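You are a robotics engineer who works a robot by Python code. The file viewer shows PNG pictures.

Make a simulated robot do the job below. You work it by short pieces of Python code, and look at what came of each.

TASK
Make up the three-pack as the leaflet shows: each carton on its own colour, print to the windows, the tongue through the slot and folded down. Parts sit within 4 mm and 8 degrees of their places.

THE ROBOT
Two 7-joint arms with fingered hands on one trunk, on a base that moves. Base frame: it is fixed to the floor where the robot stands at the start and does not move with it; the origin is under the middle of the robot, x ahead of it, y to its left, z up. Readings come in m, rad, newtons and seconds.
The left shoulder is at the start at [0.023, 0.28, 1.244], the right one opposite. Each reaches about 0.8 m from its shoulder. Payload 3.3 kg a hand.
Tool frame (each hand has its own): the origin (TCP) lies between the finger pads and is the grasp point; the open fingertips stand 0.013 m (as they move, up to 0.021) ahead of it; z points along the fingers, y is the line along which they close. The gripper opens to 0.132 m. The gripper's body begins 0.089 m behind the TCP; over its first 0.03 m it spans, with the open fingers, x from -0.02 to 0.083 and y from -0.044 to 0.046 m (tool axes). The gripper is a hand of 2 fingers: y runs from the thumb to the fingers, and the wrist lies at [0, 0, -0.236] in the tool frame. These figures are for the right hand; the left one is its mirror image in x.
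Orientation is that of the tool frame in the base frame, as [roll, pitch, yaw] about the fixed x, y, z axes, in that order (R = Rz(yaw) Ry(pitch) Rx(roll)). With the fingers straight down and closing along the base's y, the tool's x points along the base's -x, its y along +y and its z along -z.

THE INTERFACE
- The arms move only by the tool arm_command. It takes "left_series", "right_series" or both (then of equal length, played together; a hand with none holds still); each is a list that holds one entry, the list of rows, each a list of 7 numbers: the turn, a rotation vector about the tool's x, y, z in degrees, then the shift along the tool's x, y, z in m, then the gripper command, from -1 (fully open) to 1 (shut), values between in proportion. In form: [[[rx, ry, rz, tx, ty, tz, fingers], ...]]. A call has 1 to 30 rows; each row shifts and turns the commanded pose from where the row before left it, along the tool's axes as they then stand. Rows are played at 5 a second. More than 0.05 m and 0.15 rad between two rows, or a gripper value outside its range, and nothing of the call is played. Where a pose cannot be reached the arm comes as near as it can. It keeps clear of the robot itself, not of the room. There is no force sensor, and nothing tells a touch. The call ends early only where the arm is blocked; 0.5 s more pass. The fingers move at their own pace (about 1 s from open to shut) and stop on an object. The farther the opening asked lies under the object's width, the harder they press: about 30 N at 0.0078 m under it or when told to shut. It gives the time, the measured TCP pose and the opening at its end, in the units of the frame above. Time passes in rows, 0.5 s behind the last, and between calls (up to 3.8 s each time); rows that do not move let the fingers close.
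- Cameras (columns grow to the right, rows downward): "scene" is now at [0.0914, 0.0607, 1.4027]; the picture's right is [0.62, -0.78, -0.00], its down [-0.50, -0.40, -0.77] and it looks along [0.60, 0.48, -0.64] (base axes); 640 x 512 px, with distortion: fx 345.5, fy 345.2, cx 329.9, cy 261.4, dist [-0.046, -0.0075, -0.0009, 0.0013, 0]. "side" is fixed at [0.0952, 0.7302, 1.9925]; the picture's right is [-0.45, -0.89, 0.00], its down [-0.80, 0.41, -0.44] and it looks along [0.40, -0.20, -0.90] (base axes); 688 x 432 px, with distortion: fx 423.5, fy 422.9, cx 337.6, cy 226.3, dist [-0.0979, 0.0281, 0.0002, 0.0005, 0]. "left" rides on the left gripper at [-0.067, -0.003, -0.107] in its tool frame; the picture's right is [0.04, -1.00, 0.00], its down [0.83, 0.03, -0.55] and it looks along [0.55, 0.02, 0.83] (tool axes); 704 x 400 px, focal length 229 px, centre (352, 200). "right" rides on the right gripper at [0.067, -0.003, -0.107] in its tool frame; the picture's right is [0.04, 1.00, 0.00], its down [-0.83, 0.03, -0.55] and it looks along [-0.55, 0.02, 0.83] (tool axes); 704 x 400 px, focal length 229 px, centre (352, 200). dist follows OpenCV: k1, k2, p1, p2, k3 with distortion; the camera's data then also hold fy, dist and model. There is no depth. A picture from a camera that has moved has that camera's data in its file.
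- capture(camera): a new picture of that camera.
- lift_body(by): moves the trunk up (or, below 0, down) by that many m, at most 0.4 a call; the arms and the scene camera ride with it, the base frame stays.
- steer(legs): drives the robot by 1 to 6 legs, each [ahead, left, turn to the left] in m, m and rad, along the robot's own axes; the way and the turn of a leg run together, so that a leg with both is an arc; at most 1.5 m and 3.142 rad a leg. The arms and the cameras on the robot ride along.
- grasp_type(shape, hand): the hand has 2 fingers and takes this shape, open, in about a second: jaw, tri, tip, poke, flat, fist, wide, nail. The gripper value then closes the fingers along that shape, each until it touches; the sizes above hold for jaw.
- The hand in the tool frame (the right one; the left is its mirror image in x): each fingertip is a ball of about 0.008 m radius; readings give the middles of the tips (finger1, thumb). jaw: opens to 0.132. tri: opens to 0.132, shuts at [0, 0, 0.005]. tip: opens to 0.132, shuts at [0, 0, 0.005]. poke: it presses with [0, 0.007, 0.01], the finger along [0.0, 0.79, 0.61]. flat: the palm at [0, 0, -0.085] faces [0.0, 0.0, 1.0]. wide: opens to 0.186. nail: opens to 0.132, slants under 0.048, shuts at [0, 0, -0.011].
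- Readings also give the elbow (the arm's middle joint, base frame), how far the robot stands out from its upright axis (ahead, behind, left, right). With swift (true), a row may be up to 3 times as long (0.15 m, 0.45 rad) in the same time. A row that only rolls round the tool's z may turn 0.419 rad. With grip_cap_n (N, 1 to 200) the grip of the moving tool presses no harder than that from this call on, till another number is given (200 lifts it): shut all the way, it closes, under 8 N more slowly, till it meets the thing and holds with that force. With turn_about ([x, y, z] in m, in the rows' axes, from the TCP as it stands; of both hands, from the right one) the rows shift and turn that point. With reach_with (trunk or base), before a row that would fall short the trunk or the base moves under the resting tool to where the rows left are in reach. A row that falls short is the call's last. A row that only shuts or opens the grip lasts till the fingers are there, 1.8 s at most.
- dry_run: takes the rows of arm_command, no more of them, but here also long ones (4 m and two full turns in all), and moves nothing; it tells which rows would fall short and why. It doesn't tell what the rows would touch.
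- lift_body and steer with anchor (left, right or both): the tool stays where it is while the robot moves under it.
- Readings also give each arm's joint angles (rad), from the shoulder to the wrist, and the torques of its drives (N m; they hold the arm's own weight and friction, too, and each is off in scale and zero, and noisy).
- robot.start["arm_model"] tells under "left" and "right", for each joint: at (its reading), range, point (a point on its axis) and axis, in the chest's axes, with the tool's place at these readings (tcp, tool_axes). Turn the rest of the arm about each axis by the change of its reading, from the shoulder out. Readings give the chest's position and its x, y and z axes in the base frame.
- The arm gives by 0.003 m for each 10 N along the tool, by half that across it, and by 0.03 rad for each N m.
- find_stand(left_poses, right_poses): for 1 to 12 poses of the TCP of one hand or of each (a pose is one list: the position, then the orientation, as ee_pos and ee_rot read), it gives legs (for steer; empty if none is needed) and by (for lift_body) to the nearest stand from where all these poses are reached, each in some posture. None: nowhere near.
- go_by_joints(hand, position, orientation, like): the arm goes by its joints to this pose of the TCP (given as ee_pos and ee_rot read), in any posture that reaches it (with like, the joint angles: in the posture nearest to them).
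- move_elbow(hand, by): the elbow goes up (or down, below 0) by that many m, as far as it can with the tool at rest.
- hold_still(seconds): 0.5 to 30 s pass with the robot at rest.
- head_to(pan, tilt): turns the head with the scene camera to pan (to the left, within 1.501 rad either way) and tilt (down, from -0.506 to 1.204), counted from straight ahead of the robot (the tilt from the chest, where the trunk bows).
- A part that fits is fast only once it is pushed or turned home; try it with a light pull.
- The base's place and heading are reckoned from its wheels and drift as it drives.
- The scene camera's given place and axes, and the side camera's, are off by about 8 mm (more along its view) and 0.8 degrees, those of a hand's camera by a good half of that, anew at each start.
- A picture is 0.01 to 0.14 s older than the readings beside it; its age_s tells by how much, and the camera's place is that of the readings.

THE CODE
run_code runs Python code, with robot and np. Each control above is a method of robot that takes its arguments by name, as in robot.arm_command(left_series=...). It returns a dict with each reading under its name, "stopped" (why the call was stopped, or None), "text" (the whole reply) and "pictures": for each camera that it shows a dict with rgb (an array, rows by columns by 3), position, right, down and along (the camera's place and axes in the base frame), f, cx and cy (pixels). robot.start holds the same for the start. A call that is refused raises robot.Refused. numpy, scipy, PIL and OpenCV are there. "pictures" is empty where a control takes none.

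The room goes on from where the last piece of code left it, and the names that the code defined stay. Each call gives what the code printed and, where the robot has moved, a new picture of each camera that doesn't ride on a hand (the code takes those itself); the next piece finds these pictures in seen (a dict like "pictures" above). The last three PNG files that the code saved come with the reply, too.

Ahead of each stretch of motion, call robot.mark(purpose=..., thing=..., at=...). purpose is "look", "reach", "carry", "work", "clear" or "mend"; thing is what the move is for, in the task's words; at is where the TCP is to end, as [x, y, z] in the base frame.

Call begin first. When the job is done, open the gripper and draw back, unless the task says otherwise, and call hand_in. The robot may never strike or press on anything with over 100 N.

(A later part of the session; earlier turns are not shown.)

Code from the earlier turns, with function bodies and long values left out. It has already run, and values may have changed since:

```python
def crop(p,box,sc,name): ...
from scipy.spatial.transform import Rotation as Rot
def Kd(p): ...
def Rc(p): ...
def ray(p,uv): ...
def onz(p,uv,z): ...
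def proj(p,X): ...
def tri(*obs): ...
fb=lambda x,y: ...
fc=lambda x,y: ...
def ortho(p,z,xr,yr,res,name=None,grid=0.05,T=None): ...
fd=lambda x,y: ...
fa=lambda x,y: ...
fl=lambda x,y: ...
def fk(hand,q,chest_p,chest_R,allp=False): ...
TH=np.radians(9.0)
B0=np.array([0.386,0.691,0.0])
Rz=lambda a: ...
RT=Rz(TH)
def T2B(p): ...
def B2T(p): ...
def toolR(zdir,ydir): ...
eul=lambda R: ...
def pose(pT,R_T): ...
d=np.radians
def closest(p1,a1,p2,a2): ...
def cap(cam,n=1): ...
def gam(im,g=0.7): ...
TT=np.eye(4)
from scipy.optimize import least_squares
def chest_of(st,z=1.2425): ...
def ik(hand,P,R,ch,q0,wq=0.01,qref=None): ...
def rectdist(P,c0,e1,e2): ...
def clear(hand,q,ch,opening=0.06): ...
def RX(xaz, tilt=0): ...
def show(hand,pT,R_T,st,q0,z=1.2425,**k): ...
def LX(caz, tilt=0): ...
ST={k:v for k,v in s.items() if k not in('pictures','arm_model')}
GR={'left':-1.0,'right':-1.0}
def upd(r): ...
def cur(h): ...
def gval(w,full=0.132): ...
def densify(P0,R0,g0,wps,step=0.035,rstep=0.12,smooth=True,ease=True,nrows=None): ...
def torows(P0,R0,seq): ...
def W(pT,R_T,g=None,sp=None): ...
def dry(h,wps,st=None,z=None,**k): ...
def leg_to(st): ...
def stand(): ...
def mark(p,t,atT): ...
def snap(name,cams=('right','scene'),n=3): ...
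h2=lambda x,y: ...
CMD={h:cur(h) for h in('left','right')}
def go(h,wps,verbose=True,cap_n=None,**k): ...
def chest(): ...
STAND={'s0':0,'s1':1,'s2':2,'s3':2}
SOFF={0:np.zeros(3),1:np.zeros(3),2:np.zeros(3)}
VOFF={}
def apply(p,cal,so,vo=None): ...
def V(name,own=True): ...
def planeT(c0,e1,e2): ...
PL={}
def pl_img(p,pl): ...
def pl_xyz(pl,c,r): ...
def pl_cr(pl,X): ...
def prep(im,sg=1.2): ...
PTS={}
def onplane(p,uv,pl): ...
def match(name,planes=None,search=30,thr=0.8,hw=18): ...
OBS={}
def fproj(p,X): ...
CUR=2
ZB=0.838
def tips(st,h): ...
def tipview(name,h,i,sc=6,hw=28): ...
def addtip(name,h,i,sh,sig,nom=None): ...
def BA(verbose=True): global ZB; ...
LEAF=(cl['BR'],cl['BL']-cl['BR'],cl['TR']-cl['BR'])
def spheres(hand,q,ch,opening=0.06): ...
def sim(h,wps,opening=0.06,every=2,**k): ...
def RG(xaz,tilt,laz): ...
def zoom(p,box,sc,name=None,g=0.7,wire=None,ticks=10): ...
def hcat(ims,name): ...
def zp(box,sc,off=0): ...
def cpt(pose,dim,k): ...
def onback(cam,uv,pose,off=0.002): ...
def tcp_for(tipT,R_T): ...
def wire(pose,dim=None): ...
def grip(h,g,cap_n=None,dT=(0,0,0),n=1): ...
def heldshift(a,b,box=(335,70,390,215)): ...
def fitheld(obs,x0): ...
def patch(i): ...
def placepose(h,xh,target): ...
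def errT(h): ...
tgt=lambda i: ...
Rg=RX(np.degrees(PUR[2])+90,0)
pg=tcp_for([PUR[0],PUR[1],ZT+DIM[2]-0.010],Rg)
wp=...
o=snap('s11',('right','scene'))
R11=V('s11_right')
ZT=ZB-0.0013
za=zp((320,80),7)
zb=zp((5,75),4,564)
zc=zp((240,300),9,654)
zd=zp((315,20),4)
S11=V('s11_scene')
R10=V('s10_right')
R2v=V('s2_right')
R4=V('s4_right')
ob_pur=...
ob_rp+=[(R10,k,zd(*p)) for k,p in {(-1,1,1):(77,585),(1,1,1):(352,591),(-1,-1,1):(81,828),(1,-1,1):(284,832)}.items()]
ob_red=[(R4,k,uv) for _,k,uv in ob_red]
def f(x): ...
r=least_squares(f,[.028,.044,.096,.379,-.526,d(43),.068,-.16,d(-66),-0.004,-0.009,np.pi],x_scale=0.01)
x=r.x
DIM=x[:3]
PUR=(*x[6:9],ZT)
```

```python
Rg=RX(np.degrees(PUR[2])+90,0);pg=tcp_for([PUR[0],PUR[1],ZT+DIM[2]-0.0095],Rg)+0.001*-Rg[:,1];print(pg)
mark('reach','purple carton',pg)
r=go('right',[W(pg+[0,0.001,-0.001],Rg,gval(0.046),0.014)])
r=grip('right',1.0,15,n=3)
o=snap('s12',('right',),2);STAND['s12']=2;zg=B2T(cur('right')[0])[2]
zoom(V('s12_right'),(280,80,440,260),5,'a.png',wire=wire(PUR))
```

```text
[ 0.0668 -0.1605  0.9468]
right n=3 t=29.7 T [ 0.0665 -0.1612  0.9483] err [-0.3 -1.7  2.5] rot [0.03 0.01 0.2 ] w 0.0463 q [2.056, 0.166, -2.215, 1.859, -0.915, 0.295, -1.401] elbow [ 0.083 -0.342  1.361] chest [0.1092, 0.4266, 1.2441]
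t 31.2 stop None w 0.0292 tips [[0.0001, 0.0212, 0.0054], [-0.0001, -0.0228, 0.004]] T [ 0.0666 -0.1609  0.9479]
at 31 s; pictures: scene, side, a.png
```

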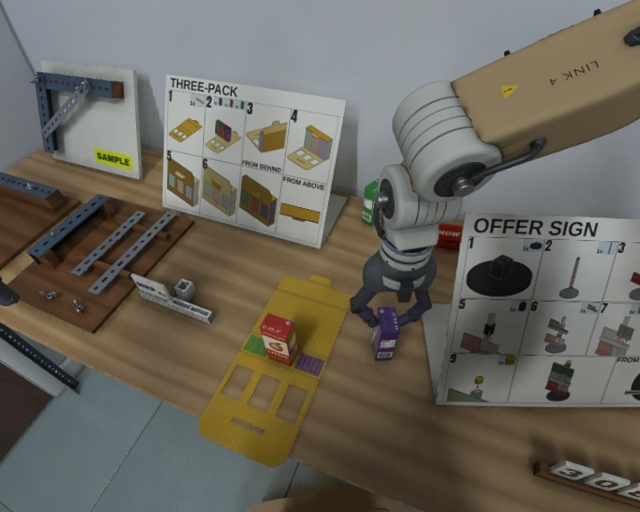

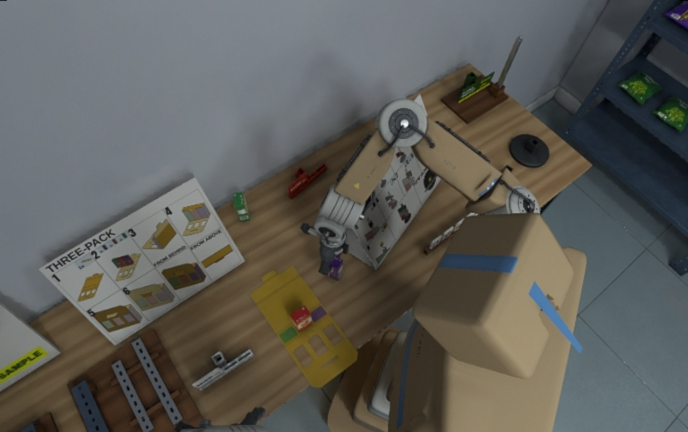

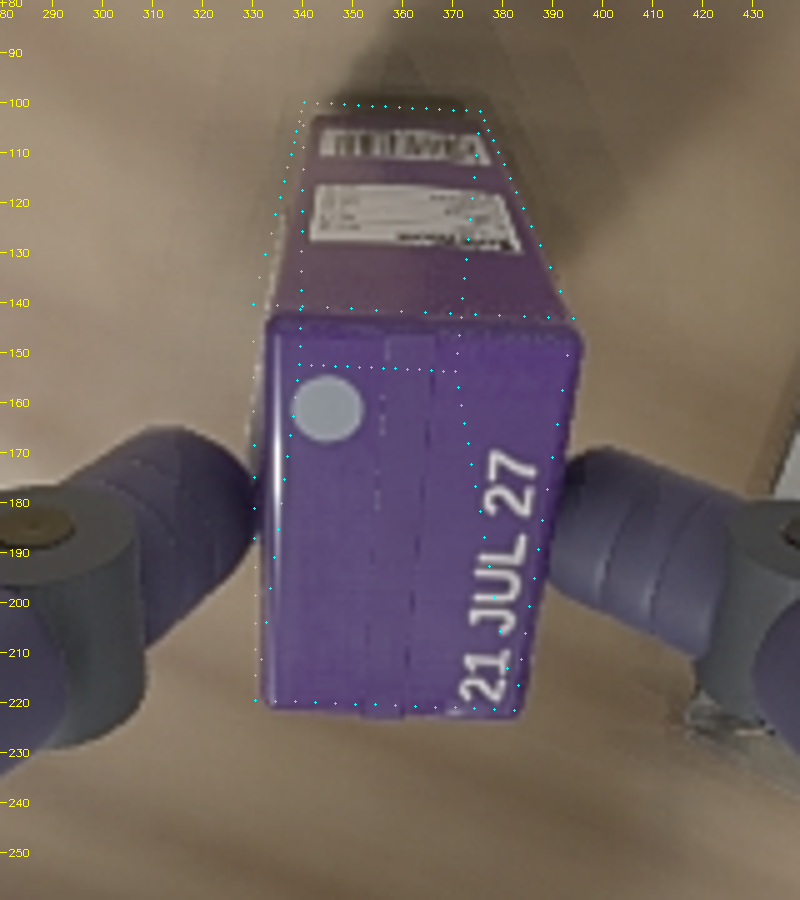

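```python
mark('carry','purple carton',patch(-1)+[0,0,0.095])
wp=[W([0.063,-0.154,0.964],RX(384,0),None,0.02),W([0.04,-0.115,0.972],RX(350,0)),W([0.012,-0.088,0.970],RX(305,0)),W([-0.002,-0.066,0.962],RX(270.7,0))]
print(robot.dry_run(right_series=[torows(*CMD['right'],densify(*CMD['right'],1.0,wp))])['text'].split('\n')[0])
r=go('right',wp,rstep=0.135)
o=snap('s13',('right','scene'));STAND['s13']=2
for nm in('s13_right','s13_scene'): OBS[nm]=match(nm,search=8,thr=0.85)
BA(False)
R13=V('s13_right');S13=V('s13_scene')
hcat([zoom(R13,(320,80,410,230),7),zoom(S13,(255,305,345,390),9,wire=wire(tgt(-1))[:4])],'a.png')
```

```text
every row is in reach
right n=17 t=35.0 T [-0.0009 -0.0668  0.9633] err [ 1.1 -0.8  1.3] rot [ 0.06 -0.15  0.2 ] w 0.028 q [1.923, -0.115, -1.908, 1.562, -1.196, 0.332, 0.627] elbow [ 0.046 -0.265  1.326] chest [0.1074, 0.4266, 1.2414]
at 35 s; pictures: scene, side, a.png
```

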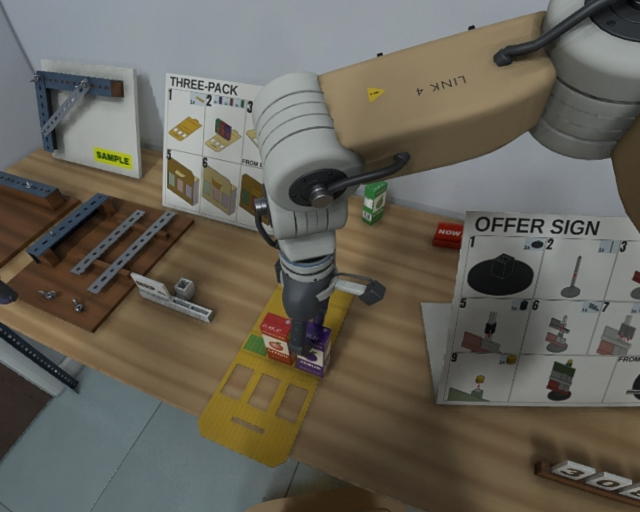

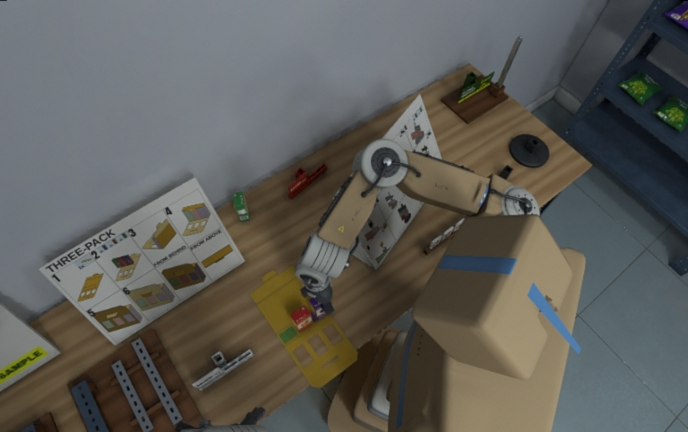

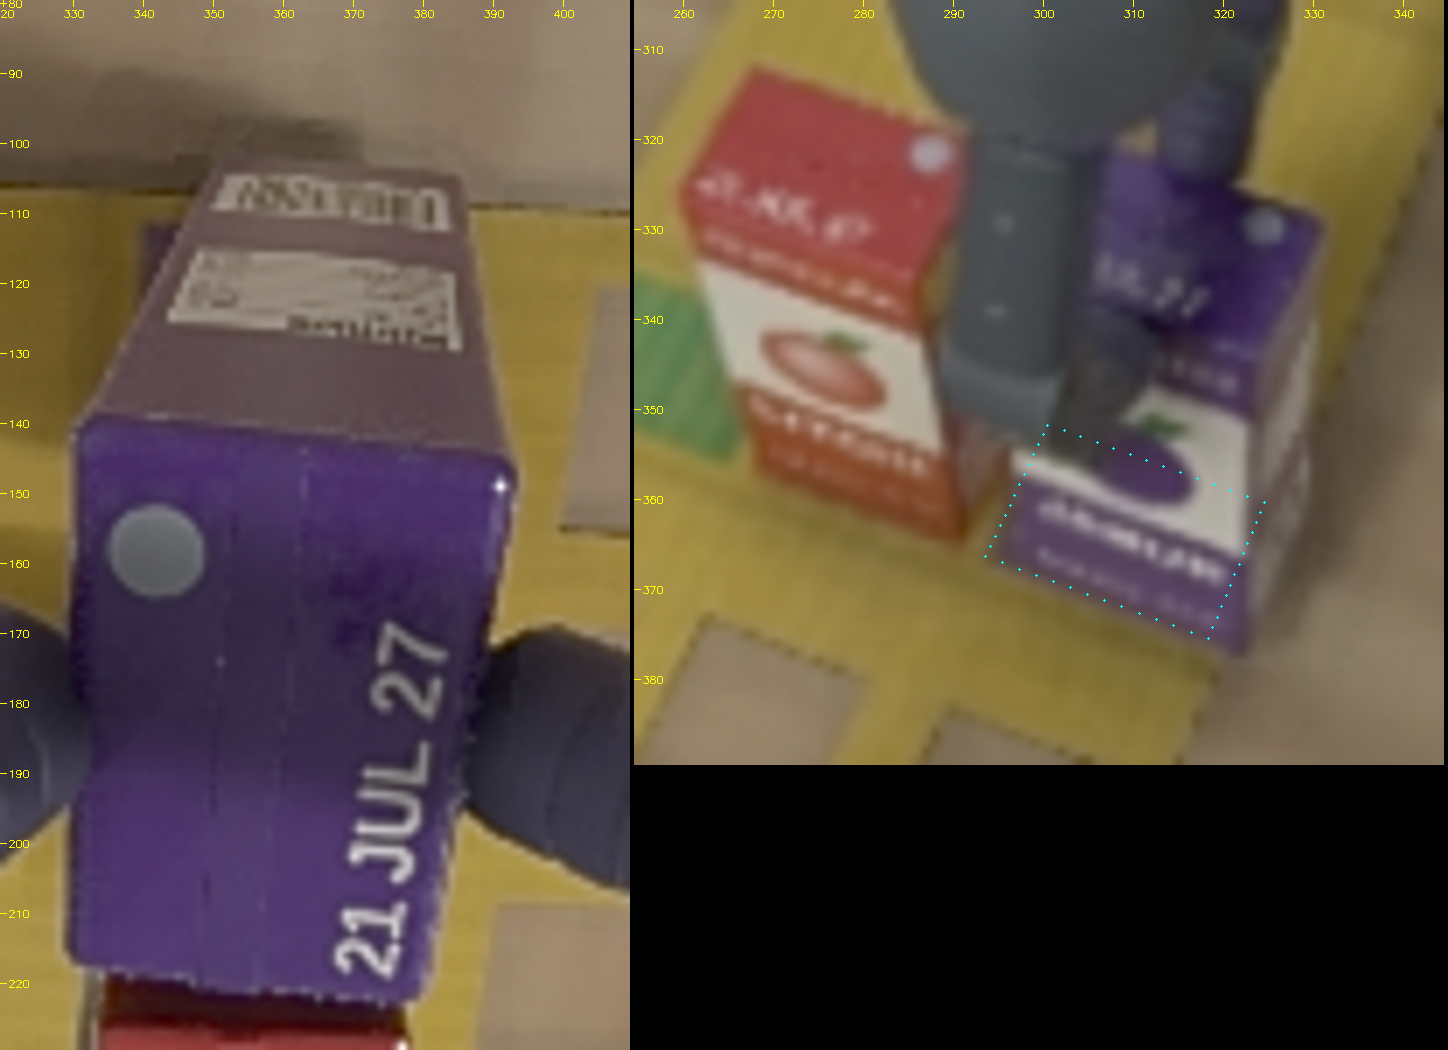

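```python
za=zp((320,80),7);zb=zp((255,305),9,634)
oh=[(R13,k,za(*p)) for k,p in {(-1,1,1):(76,410),(1,1,1):(521,455),(-1,-1,1):(62,965),(1,-1,1):(424,1005),(-1,1,0):(222,156),(1,1,0):(462,175)}.items()]
os_=[(S13,k,zb(*p)) for k,p in {(-1,1,1):(1327,218),(1,1,0):(1248,660),(1,-1,0):(1003,573),(1,1,1):(1258,357)}.items()]
fitheld(oh,[0,-0.06,0.87]);xh=fitheld(oh+os_,[0,-0.06,0.87]);print(ST['right_fingertips'])
pp,Rp=placepose('right',xh,patch(-1));print(pp,np.degrees(Rot.from_matrix(Rp@RX(270.7,0).T).as_rotvec()),zg)
```

```text
bottom centre [-0.0108 -0.0678  0.8673] rot deg [ 0.95  5.06 -0.92] res [ 0.   0.  -0.1 -0.1  0.2 -0.  -0.1  0.1 -0.4 -0.3  0.3  0.3]
bottom centre [-0.0108 -0.0678  0.8674] rot deg [ 0.93  5.07 -0.83] res [-0.1  0.1 -0.2 -0.   0.2  0.1 -0.   0.1 -0.4 -0.2  0.3  0.3  0.3  0.1 -0.9  0.5  1.  -0.1  0.3  0.4]
[[0.0003, 0.0206, 0.0043], [-0.0004, -0.0196, 0.0042]]
[-0.0022 -0.055   0.9505] [-0.8505 -5.2241  1.7329] 0.9479
at 35 s; pictures: none, as the robot has not moved
```

```python
mark('carry','purple carton',pp)
e=errT('right')
r=go('right',[W(pp-e+[0,-0.003,0.008],Rp,None,0.008),W(pp-e+[0,0,0.003],Rp,None,0.006)],rstep=0.05)
o=snap('s14',('right','scene'));STAND['s14']=2
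for nm in('s14_right','s14_scene'): OBS[nm]=match(nm,search=8,thr=0.85)
BA(False)
hcat([zoom(V('s14_right'),(320,80,410,230),7,wire=wire(tgt(-1))),zoom(V('s14_scene'),(255,305,345,390),9,wire=wire(tgt(-1)))],'a.png')
```

```text
right n=4 t=36.3 T [-0.0016 -0.056   0.9537] err [ 1.7 -1.8  1.5] rot [-0.09 -0.22  0.06] w 0.028 q [1.925, -0.22, -1.941, 1.513, -1.216, 0.286, 0.639] elbow [ 0.027 -0.24   1.325] chest [0.1074, 0.4267, 1.2415]
at 36 s; pictures: scene, side, a.png
```

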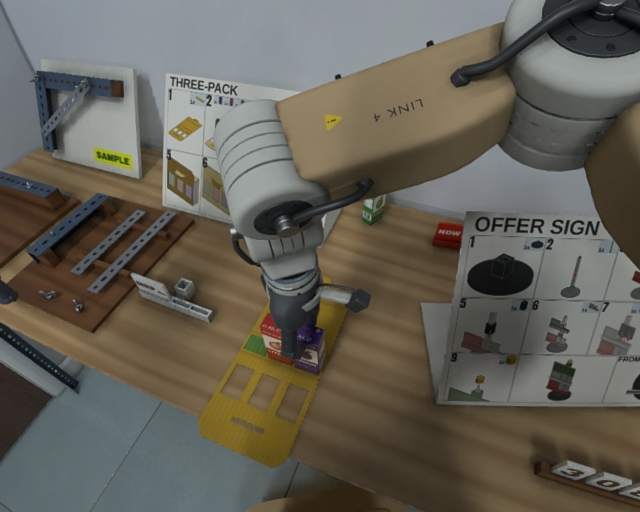

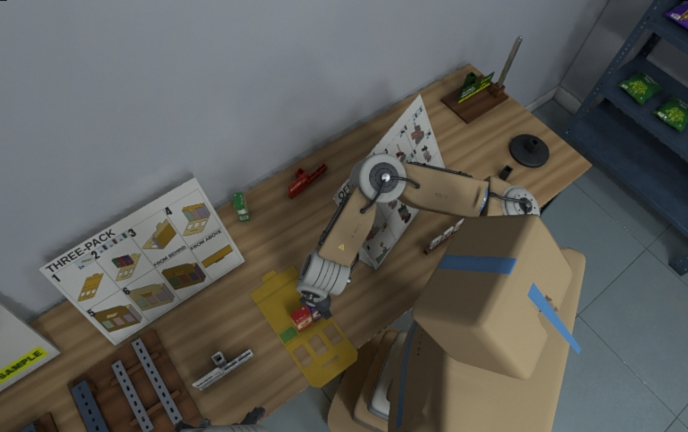

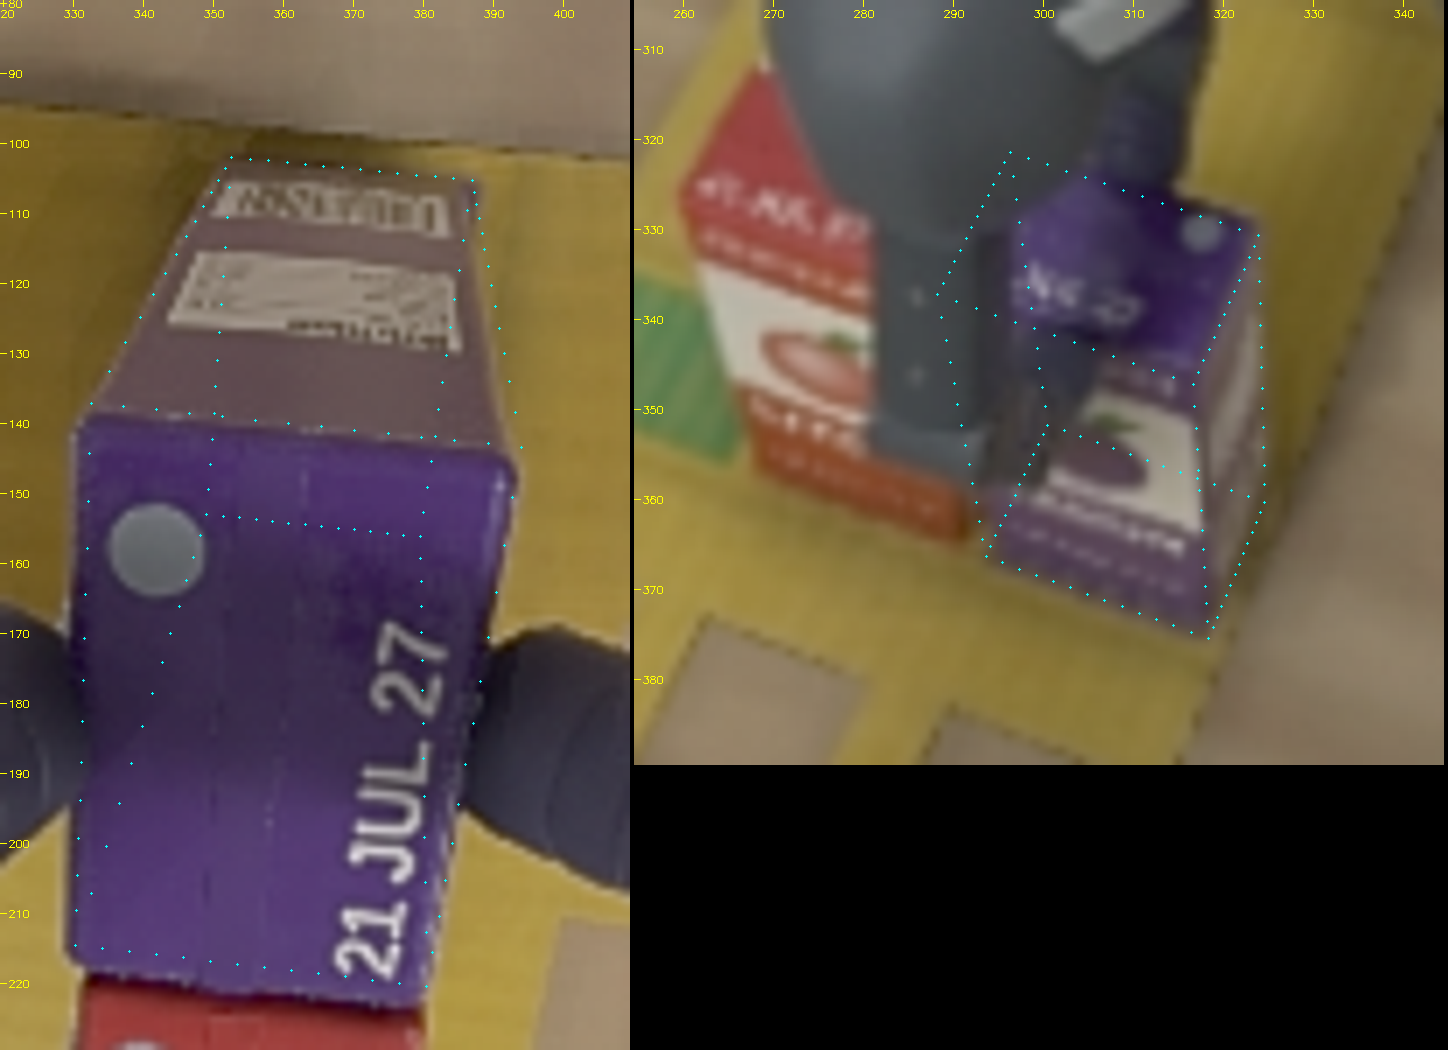

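```python
P,R=CMD['right']
r=go('right',[(P+RT@[-0.0005,0.0003,-0.0042],R,None,0.005)])
mark('clear','purple carton',[0.0,-0.055,1.0])
r=grip('right',gval(0.052),n=2)
o=snap('s15',('right','scene'));STAND['s15']=2
hcat([zoom(V('s15_right'),(320,80,410,230),6,wire=wire(tgt(-1))),zoom(V('s15_scene'),(255,305,345,390),9,wire=wire(tgt(-1)))],'a.png')
hcat([zoom(V('s3_scene'),(355,172,395,232),12),zoom(V('s2_right'),(233,245,283,300),12),zoom(V('s3_right'),(615,0,704,60),6)],'b.png')
```

```text
right n=1 t=36.9 T [-0.0024 -0.0542  0.9508] err [ 1.4 -0.3  2.8] rot [-0.09 -0.28  0.06] w 0.028 q [1.916, -0.225, -1.944, 1.506, -1.215, 0.281, 0.639] elbow [ 0.025 -0.244  1.322] chest [0.1071, 0.4263, 1.2416]
t 38.2 stop None w 0.0531 tips [[0.0002, 0.0348, 0.0052], [0.0003, -0.0351, 0.0038]] T [-0.004  -0.0543  0.9499]
at 38 s; pictures: scene, side, a.png, b.png
```

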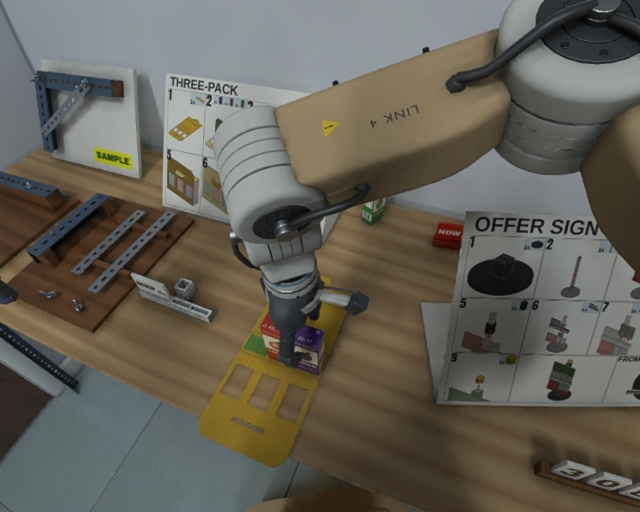

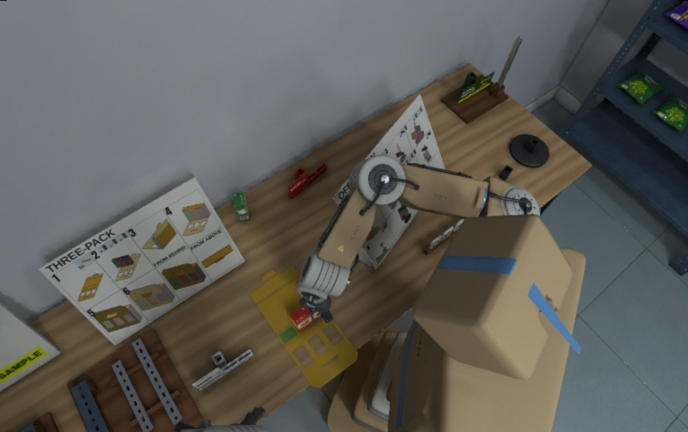

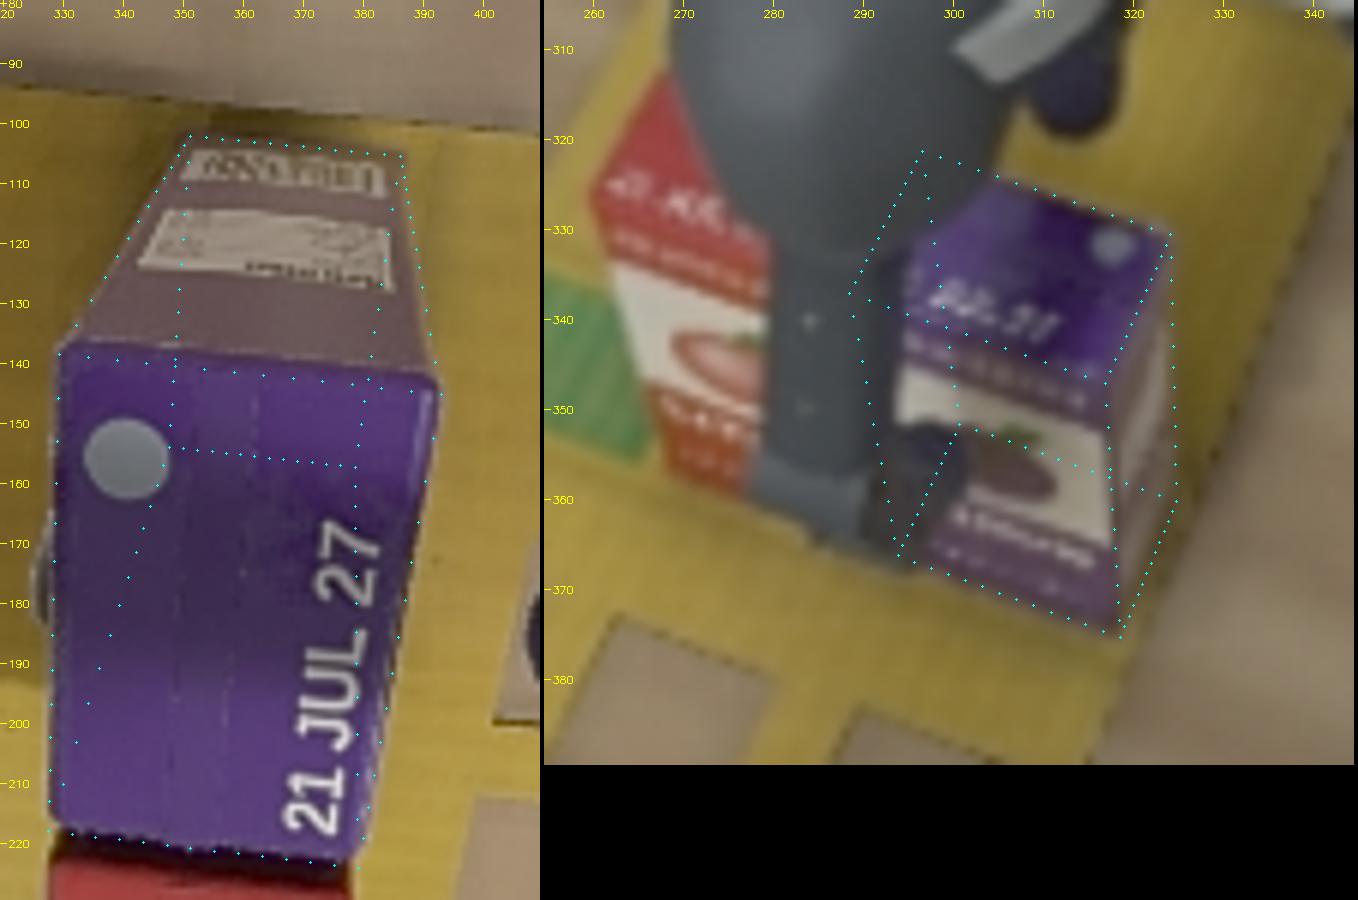

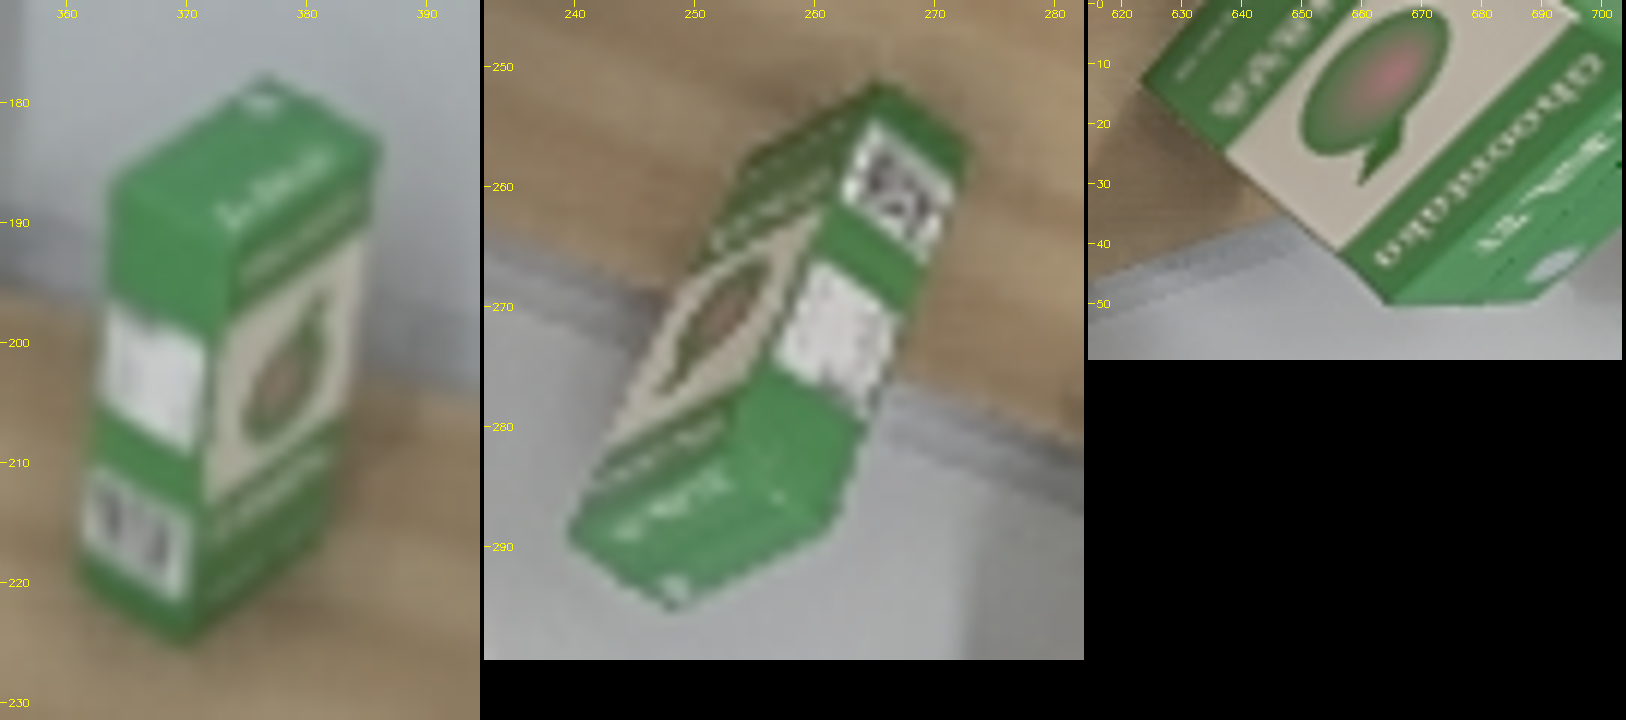

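```python
za=zp((355,172),12);zb=zp((233,245),12,484);zc=zp((615,0),6,1088)
S3=V('s3_scene');R2v=V('s2_right');R3=V('s3_right')
ob=[(S3,k,za(*p)) for k,p in {(-1,1,1):(266,72),(1,1,1):(386,143),(-1,-1,1):(108,182),(-1,-1,0):(72,583),(1,-1,0):(187,650),(1,1,0):(327,545)}.items()]
ob+=[(R2v,k,zb(*p)) for k,p in {(1,-1,0):(880,78),(-1,-1,0):(975,145),(1,1,0):(742,160),(1,1,1):(563,535),(-1,1,1):(675,615),(-1,-1,1):(833,530)}.items()]
ob+=[(R3,k,zc(*p)) for k,p in {(1,1,0):(1137,82),(1,1,1):(1388,307),(-1,1,1):(1530,302)}.items()]
r=least_squares(lambda x:np.concatenate([proj(c,cpt((*x,ZT),DIM,k))[0]-uv for c,k,uv in ob]),[.387,-.05,d(-115)],x_scale=0.01);GRN=(*r.x,ZT);print(r.x[:2],np.degrees(r.x[2]),r.fun.round(1))
R4=V('s4_right')
print('table far edge',B2T(onz(R4,h2(1150,0),ZT)),B2T(onz(R4,h2(600,417),ZT)),B2T(onz(R3,h2(1270,80),ZT)))
print('leaf',LEAF)
gaz=np.degrees(GRN[2])+90
for st in [(-0.32,0.0,38),(-0.32,0.06,36)]:
  for tl in [12,18,24]:
    print(st,tl);q=np.array(ST['right_joint angles'])
    Rg=RX(gaz,-tl);pg=tcp_for([GRN[0],GRN[1],ZT+DIM[2]-0.010],Rg)
    for nm,p,R in [('mid',[0.2,-0.04,1.02],RX(-45,-tl)),('pre',pg+[-0.01,0,0.035],Rg),('grasp',pg,Rg),('place',[-0.004,0.04,0.949],RX(270,-tl))]:
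        print(nm,end=' ');q=show('right',p,R,st,q)
```

```text
[ 0.3832 -0.0505] -113.19711018800282 [ 0.   0.   0.2 -0.5  0.1 -0.5 -0.   0.4 -0.4  0.6 -0.   0.3  0.5 -0.5  0.4  0.2  0.2 -0.7 -0.4  0.5 -0.3  0.  -0.2  0.6 -1.   0.1  0.2  0.2  0.7  0.1]
table far edge [ 0.4596 -0.376   0.8527] [ 0.4686 -0.7412  0.8527] [ 0.454  -0.037   0.8527]
leaf (array([0.248 , 0.0234, 0.8576]), array([-0.0113,  0.4176, -0.0048]), array([0.1503, 0.0036, 0.2599]))
(-0.32, 0.0, 38) 12
mid [ 2.26  0.58 -2.32  1.89 -1.27  0.32 -0.56] err 0.000 0.000 elbow [ 0.12 -0.19  1.39] {'sign': (0.146, 31), 'leaf': (0.096, 24), 'wall': (0.207, 22)}
pre [ 1.98  0.49 -2.54  1.01 -1.07  0.48 -1.55] err 0.000 0.000 elbow [ 0.14 -0.14  1.32] {'sign': (0.15, 4), 'leaf': (0.023, 27), 'wall': (0.027, 22)}
grasp [ 1.87  0.46 -2.54  0.9  -1.01  0.49 -1.56] err 0.000 0.000 elbow [ 0.15 -0.13  1.29] {'sign': (0.132, 4), 'leaf': (0.022, 18), 'wall': (0.017, 22)}
place [ 1.96  0.16 -2.    2.06 -1.21  0.33  0.92] err 0.000 0.000 elbow [ 0.1  -0.05  1.34] {'sign': (0.195, 3), 'leaf': (0.222, 24), 'wall': (0.3, 5)}
(-0.32, 0.0, 38) 18
mid [ 2.25  0.48 -2.34  1.91 -1.3   0.29 -0.49] err 0.000 0.000 elbow [ 0.12 -0.16  1.39] {'sign': (0.149, 31), 'leaf': (0.096, 24), 'wall': (0.217, 22)}
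pre [ 2.02  0.5  -2.54  1.17 -1.05  0.32 -1.43] err 0.000 0.000 elbow [ 0.14 -0.15  1.33] {'sign': (0.156, 4), 'leaf': (0.019, 27), 'wall': (0.04, 22)}
grasp [ 1.91  0.48 -2.54  1.07 -1.    0.31 -1.45] err 0.000 0.000 elbow [ 0.15 -0.14  1.31] {'sign': (0.138, 4), 'leaf': (0.017, 18), 'wall': (0.03, 22)}
place [ 1.92  0.08 -1.99  1.93 -1.3   0.42  0.85] err 0.000 0.000 elbow [ 0.09 -0.03  1.33] {'sign': (0.2, 3), 'leaf': (0.222, 24), 'wall': (0.311, 5)}
(-0.32, 0.0, 38) 24
mid [ 2.24  0.38 -2.35  1.91 -1.33  0.27 -0.41] err 0.000 0.000 elbow [ 0.11 -0.13  1.4 ] {'sign': (0.152, 31), 'leaf': (0.096, 24), 'wall': (0.223, 26)}
pre [ 2.04  0.49 -2.54  1.29 -1.06  0.17 -1.33] err 0.000 0.000 elbow [ 0.14 -0.15  1.34] {'sign': (0.161, 4), 'leaf': (0.015, 27), 'wall': (0.054, 22)}
grasp [ 1.93  0.48 -2.54  1.2  -1.    0.15 -1.35] err 0.000 0.000 elbow [ 0.15 -0.14  1.31] {'sign': (0.142, 4), 'leaf': (0.014, 18), 'wall': (0.044, 22)}
place [ 1.87 -0.   -1.99  1.78 -1.41  0.49  0.75] err 0.000 0.000 elbow [ 0.08 -0.01  1.31] {'sign': (0.205, 3), 'leaf': (0.223, 24), 'wall': (0.324, 5)}
(-0.32, 0.06, 36) 12
mid [ 2.31  0.73 -2.33  1.99 -1.33  0.26 -0.65] err 0.000 0.000 elbow [ 0.12 -0.19  1.38] {'sign': (0.146, 31), 'leaf': (0.096, 24), 'wall': (0.207, 22)}
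pre [ 2.02  0.6  -2.54  1.1  -1.07  0.42 -1.62] err 0.000 0.000 elbow [ 0.14 -0.13  1.33] {'sign': (0.161, 4), 'leaf': (0.023, 27), 'wall': (0.027, 22)}
grasp [ 1.91  0.58 -2.54  1.   -1.    0.43 -1.63] err 0.000 0.000 elbow [ 0.15 -0.12  1.3 ] {'sign': (0.145, 4), 'leaf': (0.022, 18), 'wall': (0.017, 22)}
place [ 2.05  0.24 -2.12  2.28 -1.08  0.26  0.98] err 0.000 0.001 elbow [ 0.1  -0.03  1.36] {'sign': (0.221, 3), 'leaf': (0.222, 24), 'wall': (0.298, 5)}
(-0.32, 0.06, 36) 18
mid [ 2.3   0.63 -2.35  2.03 -1.34  0.21 -0.55] err 0.000 0.000 elbow [ 0.11 -0.16  1.39] {'sign': (0.149, 31), 'leaf': (0.096, 24), 'wall': (0.217, 22)}
pre [ 2.06  0.62 -2.54  1.26 -1.05  0.25 -1.51] err 0.000 0.000 elbow [ 0.14 -0.14  1.34] {'sign': (0.165, 4), 'leaf': (0.019, 27), 'wall': (0.04, 22)}
grasp [ 1.96  0.6  -2.54  1.17 -0.98  0.24 -1.52] err 0.000 0.000 elbow [ 0.15 -0.13  1.31] {'sign': (0.149, 4), 'leaf': (0.017, 18), 'wall': (0.03, 22)}
place [ 2.    0.17 -2.08  2.17 -1.17  0.37  0.94] err 0.000 0.000 elbow [ 0.1  -0.01  1.35] {'sign': (0.224, 3), 'leaf': (0.222, 24), 'wall': (0.303, 5)}
(-0.32, 0.06, 36) 24
mid [ 2.28  0.53 -2.37  2.06 -1.36  0.18 -0.45] err 0.000 0.000 elbow [ 0.11 -0.13  1.39] {'sign': (0.152, 31), 'leaf': (0.096, 24), 'wall': (0.223, 26)}
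pre [ 2.08  0.62 -2.54  1.38 -1.06  0.1  -1.41] err 0.000 0.000 elbow [ 0.14 -0.14  1.34] {'sign': (0.168, 4), 'leaf': (0.015, 27), 'wall': (0.054, 22)}
grasp [ 1.97  0.6  -2.54  1.3  -0.99  0.08 -1.43] err 0.000 0.000 elbow [ 0.14 -0.13  1.32] {'sign': (0.152, 4), 'leaf': (0.014, 18), 'wall': (0.044, 22)}
place [ 1.94  0.1  -2.06  2.05 -1.28  0.45  0.87] err 0.000 0.000 elbow [0.09 0.01 1.33] {'sign': (0.227, 2), 'leaf': (0.222, 24), 'wall': (0.31, 5)}
at 38 s; pictures: none, as the robot has not moved
```

```python
Rg=RX(gaz,-15);pg=tcp_for([GRN[0],GRN[1],ZT+DIM[2]-0.011],Rg);print(pg)
mark('reach','green carton',pg)
P,R=CMD['right'];p0=B2T(P)
wp=[(P+[0,0,0.032],R,None,0.025),W([0.04,-0.065,1.015],RX(285,0),gval(0.056)),W([0.115,-0.08,1.025],RX(305,-3))]
print(robot.dry_run(right_series=[torows(*CMD['right'],densify(*CMD['right'],GR['right'],wp))])['text'].split('\n')[0])
r=go('right',wp)
o=snap('s16',('right','scene'));STAND['s16']=2
lg=leg_to((-0.322,0.02,37));print(lg)
r=upd(robot.steer(legs=[lg],anchor='right'));print(r['stopped'],stand(),B2T(r['right_ee_pos']),r['right_joint angles'],r['time'])
CMD={h:cur(h) for h in CMD}
o=snap('s17',('right','scene','left'));STAND['s17']=3
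crop(gam(o['right']['rgb']),(0,0,704,400),2,'a.png')
```

```text
[ 0.382  -0.05    0.9452]
every row is in reach
right n=8 t=41.0 T [ 0.1151 -0.0832  1.027 ] err [ 0.1 -3.2  2. ] rot [-0.06 -0.08  0.05] w 0.0553 q [2.101, -0.106, -2.178, 1.232, -1.166, 0.675, -0.351] elbow [ 0.037 -0.276  1.367] chest [0.1077, 0.4265, 1.2415]
[0.12943220987063336, 0.202616478054367, 0.11685145591739154]
None (np.float64(-0.3227), np.float64(0.0165), np.float64(37.24)) [ 0.1175 -0.0834  1.0248] [2.421, 0.883, -2.255, 2.33, -1.29, 0.351, -0.229] 46.4
at 46 s; pictures: scene, side, a.png
```

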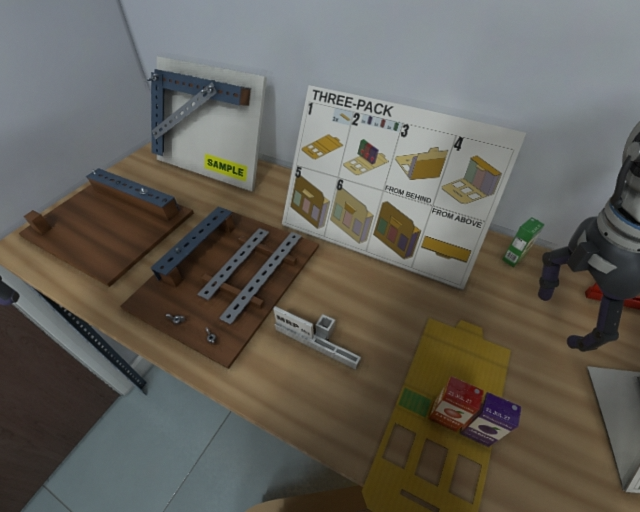

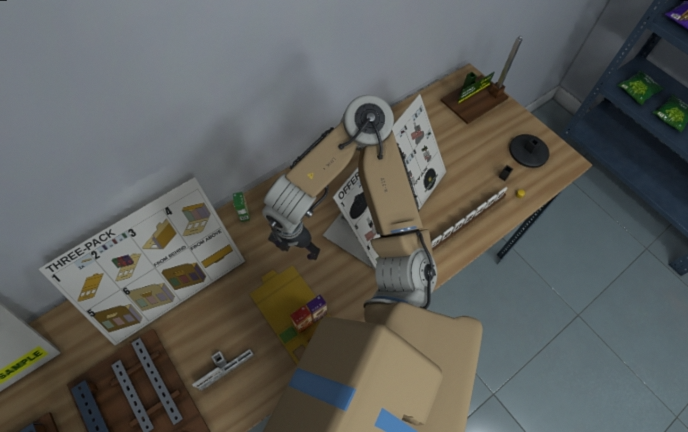

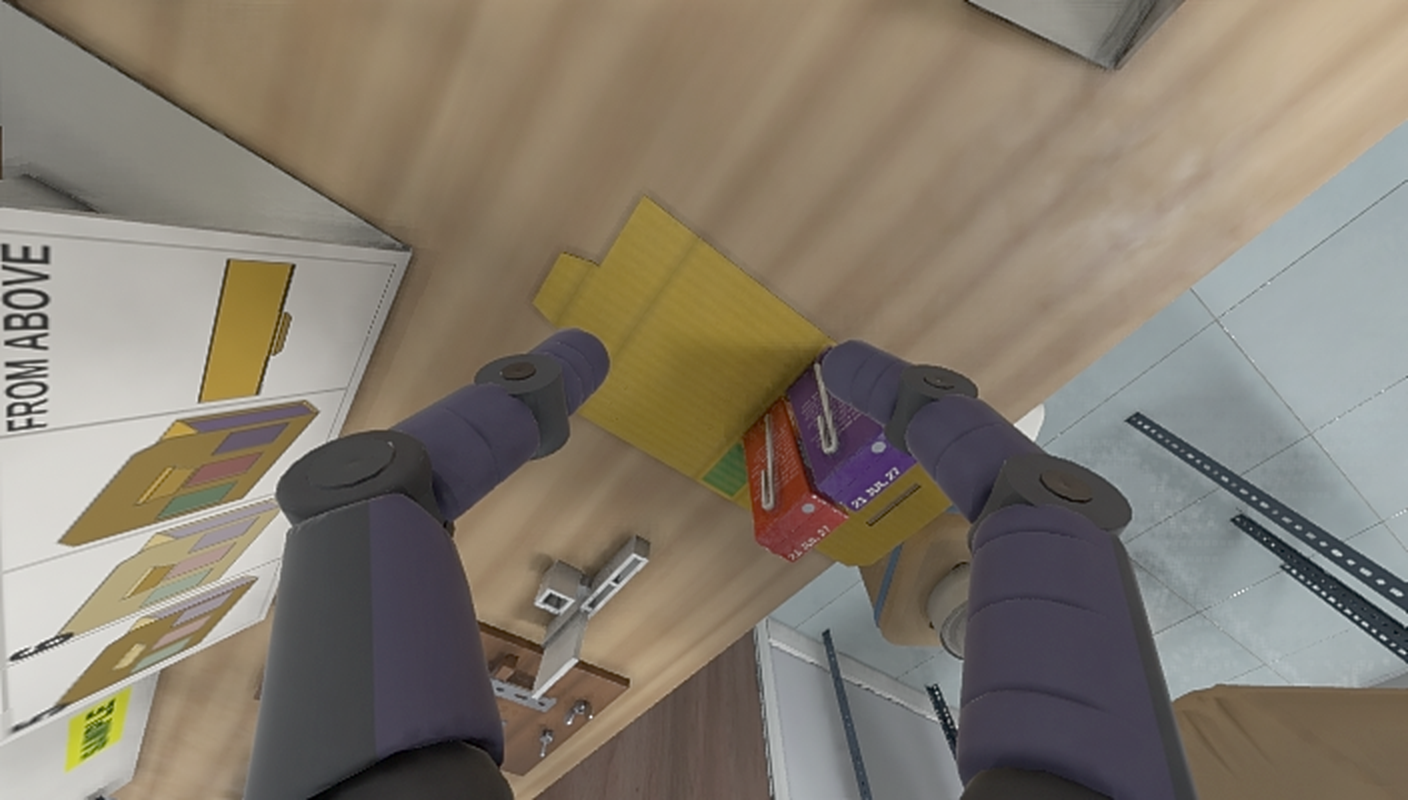

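```python
PIV=B0.copy()
def apply(p,cal,so,vo=None):
    R=Rc(p);t=np.array(p['position'],float);c=cal if vo is None else cal+vo
    t=t+R@c[:3];R=R@Rot.from_rotvec(c[3:]).as_matrix()
    M=Rz(so[2]);t=M@(t-PIV)+PIV+np.array([so[0],so[1],0]);R=M@R
    q=dict(p);q['position']=t;q['right'],q['down'],q['along']=R.T;return q
def rebase(new):
    global CUR,B0,RT,TH,TT
    so=SOFF[new].copy();Mi=Rz(-so[2]);t=np.array([so[0],so[1],0]);g=lambda X:Mi@(X-PIV-t)+PIV
    for k in PTS: PTS[k]=g(PTS[k])
    for pl in PL.values(): pl['T'][:3,3]=g(pl['T'][:3,3]);pl['T'][:3,:3]=Mi@pl['T'][:3,:3]
    for k in SOFF:
        tk=Mi@(np.array([SOFF[k][0],SOFF[k][1],0])-t);SOFF[k]=np.array([tk[0],tk[1],SOFF[k][2]-so[2]])
    B0=g(B0);TH=TH-so[2];RT=Rz(TH);TT=np.eye(4);TT[:3,:3]=RT;TT[:3,3]=B0;CUR=new
def addviews(names,search=8,thr=0.85,verbose=False,planes=None):
    for nm in names:
        OBS[nm]=match(nm,planes=planes,search=search,thr=thr);print(nm,{n:sum(k[0]==n for k in OBS[nm]) for n in PL})
    BA(verbose)
mark('look','three-pack blank',B2T(cur('right')[0]))
r=upd(robot.head_to(pan=-0.62,tilt=1.0))
o=snap('s18',('scene',));STAND['s18']=3;SOFF[3]=np.zeros(3)
addviews(['s16_right','s16_scene','s17_right','s17_scene','s18_scene'],search=16)
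addviews(['s17_right','s17_scene','s18_scene'],verbose=True)
rebase(3);print(stand(),B0,np.degrees(TH))
hcat([zoom(V('s18_scene'),(250,230,450,480),4,wire=wire(tgt(0))+wire(tgt(-1))+wire(tgt(1))[:4])],'a.png')
```

```text
s16_right {'blank': 6, 'sign': 0, 'leaf': 7}
s16_scene {'blank': 26, 'sign': 27, 'leaf': 41}
s17_right {'blank': 4, 'sign': 0, 'leaf': 7}
s17_scene {'blank': 19, 'sign': 0, 'leaf': 45}
s18_scene {'blank': 20, 'sign': 22, 'leaf': 45}
s17_right {'blank': 4, 'sign': 0, 'leaf': 7}
s17_scene {'blank': 19, 'sign': 0, 'leaf': 45}
s18_scene {'blank': 20, 'sign': 22, 'leaf': 45}
scene [ 1.1 -7.9 -8.8] [0.11 0.08 0.09] sd [0.4 0.4 0.4]
side [ 2.1  3.  -4.9] [ 0.67  0.17 -0.11] sd [1.6 1.4 1.1]
left [ 0.9 -3.5 -6.8] [-0.06  0.08  0.46] sd [0.6 0.7 0.7]
right [-2.8  4.9  9.4] [ 0.34  0.01 -0.16] sd [0.2 0.3 0.4]
{0: array([-1.76, -1.45,  0.36]), 1: array([ 0.1 , -0.6 , -0.02]), 2: array([0., 0., 0.]), 3: array([-1.13, -0.05, -0.3 ])}
ZB 0.8541 +- 0.0005
{'s1_right': (75, 0.14), 's1_scene': (62, 0.06), 's1_left': (4, 0.16), 's2_right': (75, 0.13), 's2_left': (18, 0.14), 's3_right': (21, 0.06), 's3_scene': (105, 0.04), 's0_scene': (94, 0.08), 's0_left': (23, 0.14), 's0_right': (33, 0.05), 's0_side': (110, 0.08), 's8_right': (24, 0.17), 's8_scene': (85, 0.05), 's9_right': (17, 0.25), 's10_right': (14, 0.17), 's11_right': (5, 0.14), 's11_scene': (100, 0.05), 's13_right': (11, 0.14), 's13_scene': (78, 0.04), 's14_right': (14, 0.12), 's14_scene': (71, 0.04), 's16_right': (13, 0.14), 's16_scene': (94, 0.04), 's17_right': (11, 0.08), 's17_scene': (64, 0.06), 's18_scene': (87, 0.07)}
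tips rms 1.1
(np.float64(-0.3238), np.float64(0.0181), np.float64(36.94)) [0.3871 0.6911 0.    ] 9.302548208794862
at 48 s; pictures: scene, side, a.png
```

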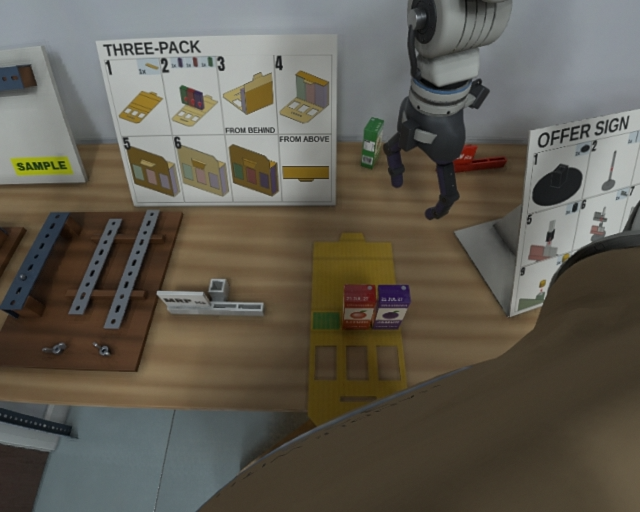

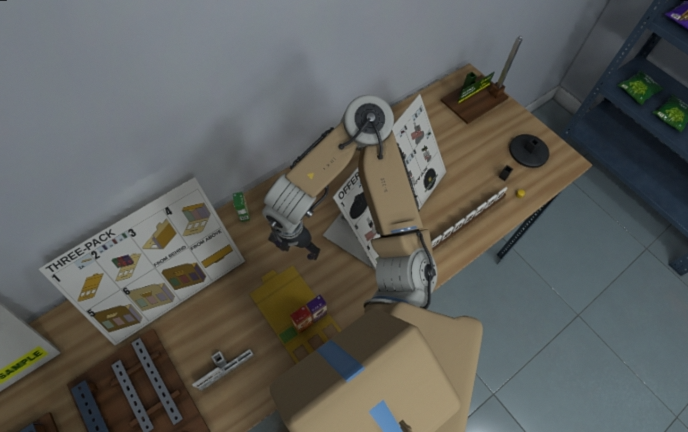

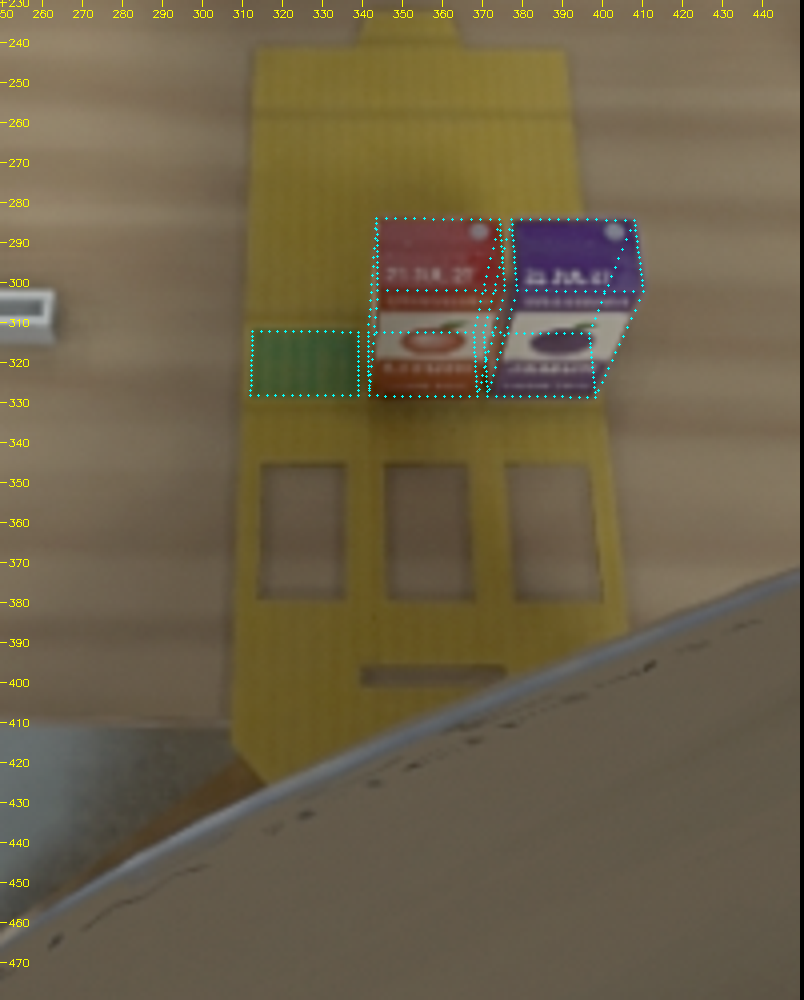

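```python
S18=V('s18_scene')
print(B2T(onplane(S18,(337.5,34.5),PL['leaf'])),B2T(onplane(S18,(336,207),PL['leaf'])))
E=[(T2B(LEAF[0]),T2B(LEAF[0]+LEAF[2]))]
zoom(S18,(300,20,420,220),5,'a.png',wire=wire(GRN)+E)
Rg=RX(gaz,-16);pg=tcp_for([GRN[0],GRN[1],ZT+DIM[2]-0.011],Rg)
wp=[W([0.25,-0.075,1.02],RX(-35,-14)),W(pg+[-0.035,-0.008,0.048],RX(gaz-2,-17)),W(pg+[-0.010,-0.002,0.028],Rg,gval(0.052))]
sim('right',wp+[W(pg,Rg)],opening=0.052,every=1)
```

```text
[0.3966 0.0279 1.1156] [0.2447 0.0245 0.8529]
0 [ 0.133 -0.084  1.025] [ 2.4   0.85 -2.27  2.25 -1.29  0.33 -0.33] 0.000 0.000 {'sign': (0.074, 23), 'leaf': (0.172, 24), 'wall': (0.268, 22)}
1 [ 0.166 -0.082  1.024] [ 2.37  0.81 -2.31  2.13 -1.31  0.3  -0.51] 0.000 0.000 {'sign': (0.092, 23), 'leaf': (0.147, 24), 'wall': (0.235, 22)}
2 [ 0.2   -0.08   1.023] [ 2.34  0.76 -2.35  2.   -1.3   0.27 -0.69] 0.000 0.000 {'sign': (0.105, 31), 'leaf': (0.122, 24), 'wall': (0.203, 22)}
3 [ 0.232 -0.077  1.021] [ 2.31  0.71 -2.39  1.87 -1.28  0.25 -0.86] 0.000 0.000 {'sign': (0.117, 31), 'leaf': (0.098, 25), 'wall': (0.173, 22)}
4 [ 0.265 -0.073  1.018] [ 2.27  0.67 -2.43  1.74 -1.25  0.24 -1.02] 0.000 0.000 {'sign': (0.135, 31), 'leaf': (0.073, 26), 'wall': (0.142, 22)}
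5 [ 0.297 -0.068  1.012] [ 2.22  0.63 -2.47  1.58 -1.2   0.25 -1.16] 0.000 0.000 {'sign': (0.161, 32), 'leaf': (0.047, 26), 'wall': (0.111, 22)}
6 [ 0.329 -0.062  1.001] [ 2.15  0.58 -2.5   1.42 -1.13  0.27 -1.29] 0.000 0.000 {'sign': (0.174, 4), 'leaf': (0.026, 26), 'wall': (0.08, 22)}
7 [ 0.358 -0.055  0.987] [ 2.07  0.53 -2.54  1.24 -1.07  0.32 -1.41] 0.000 0.000 {'sign': (0.163, 4), 'leaf': (0.022, 27), 'wall': (0.052, 22)}
8 [ 0.378 -0.051  0.962] [ 1.95  0.49 -2.54  1.07 -1.02  0.36 -1.5 ] 0.000 0.000 {'sign': (0.146, 4), 'leaf': (0.021, 19), 'wall': (0.03, 22)}
9 [ 0.382 -0.05   0.945] [ 1.9   0.48 -2.54  1.02 -0.99  0.36 -1.5 ] 0.000 0.000 {'sign': (0.138, 4), 'leaf': (0.018, 18), 'wall': (0.026, 22)}
every row is in reach
at 48 s; pictures: scene, side, a.png
```

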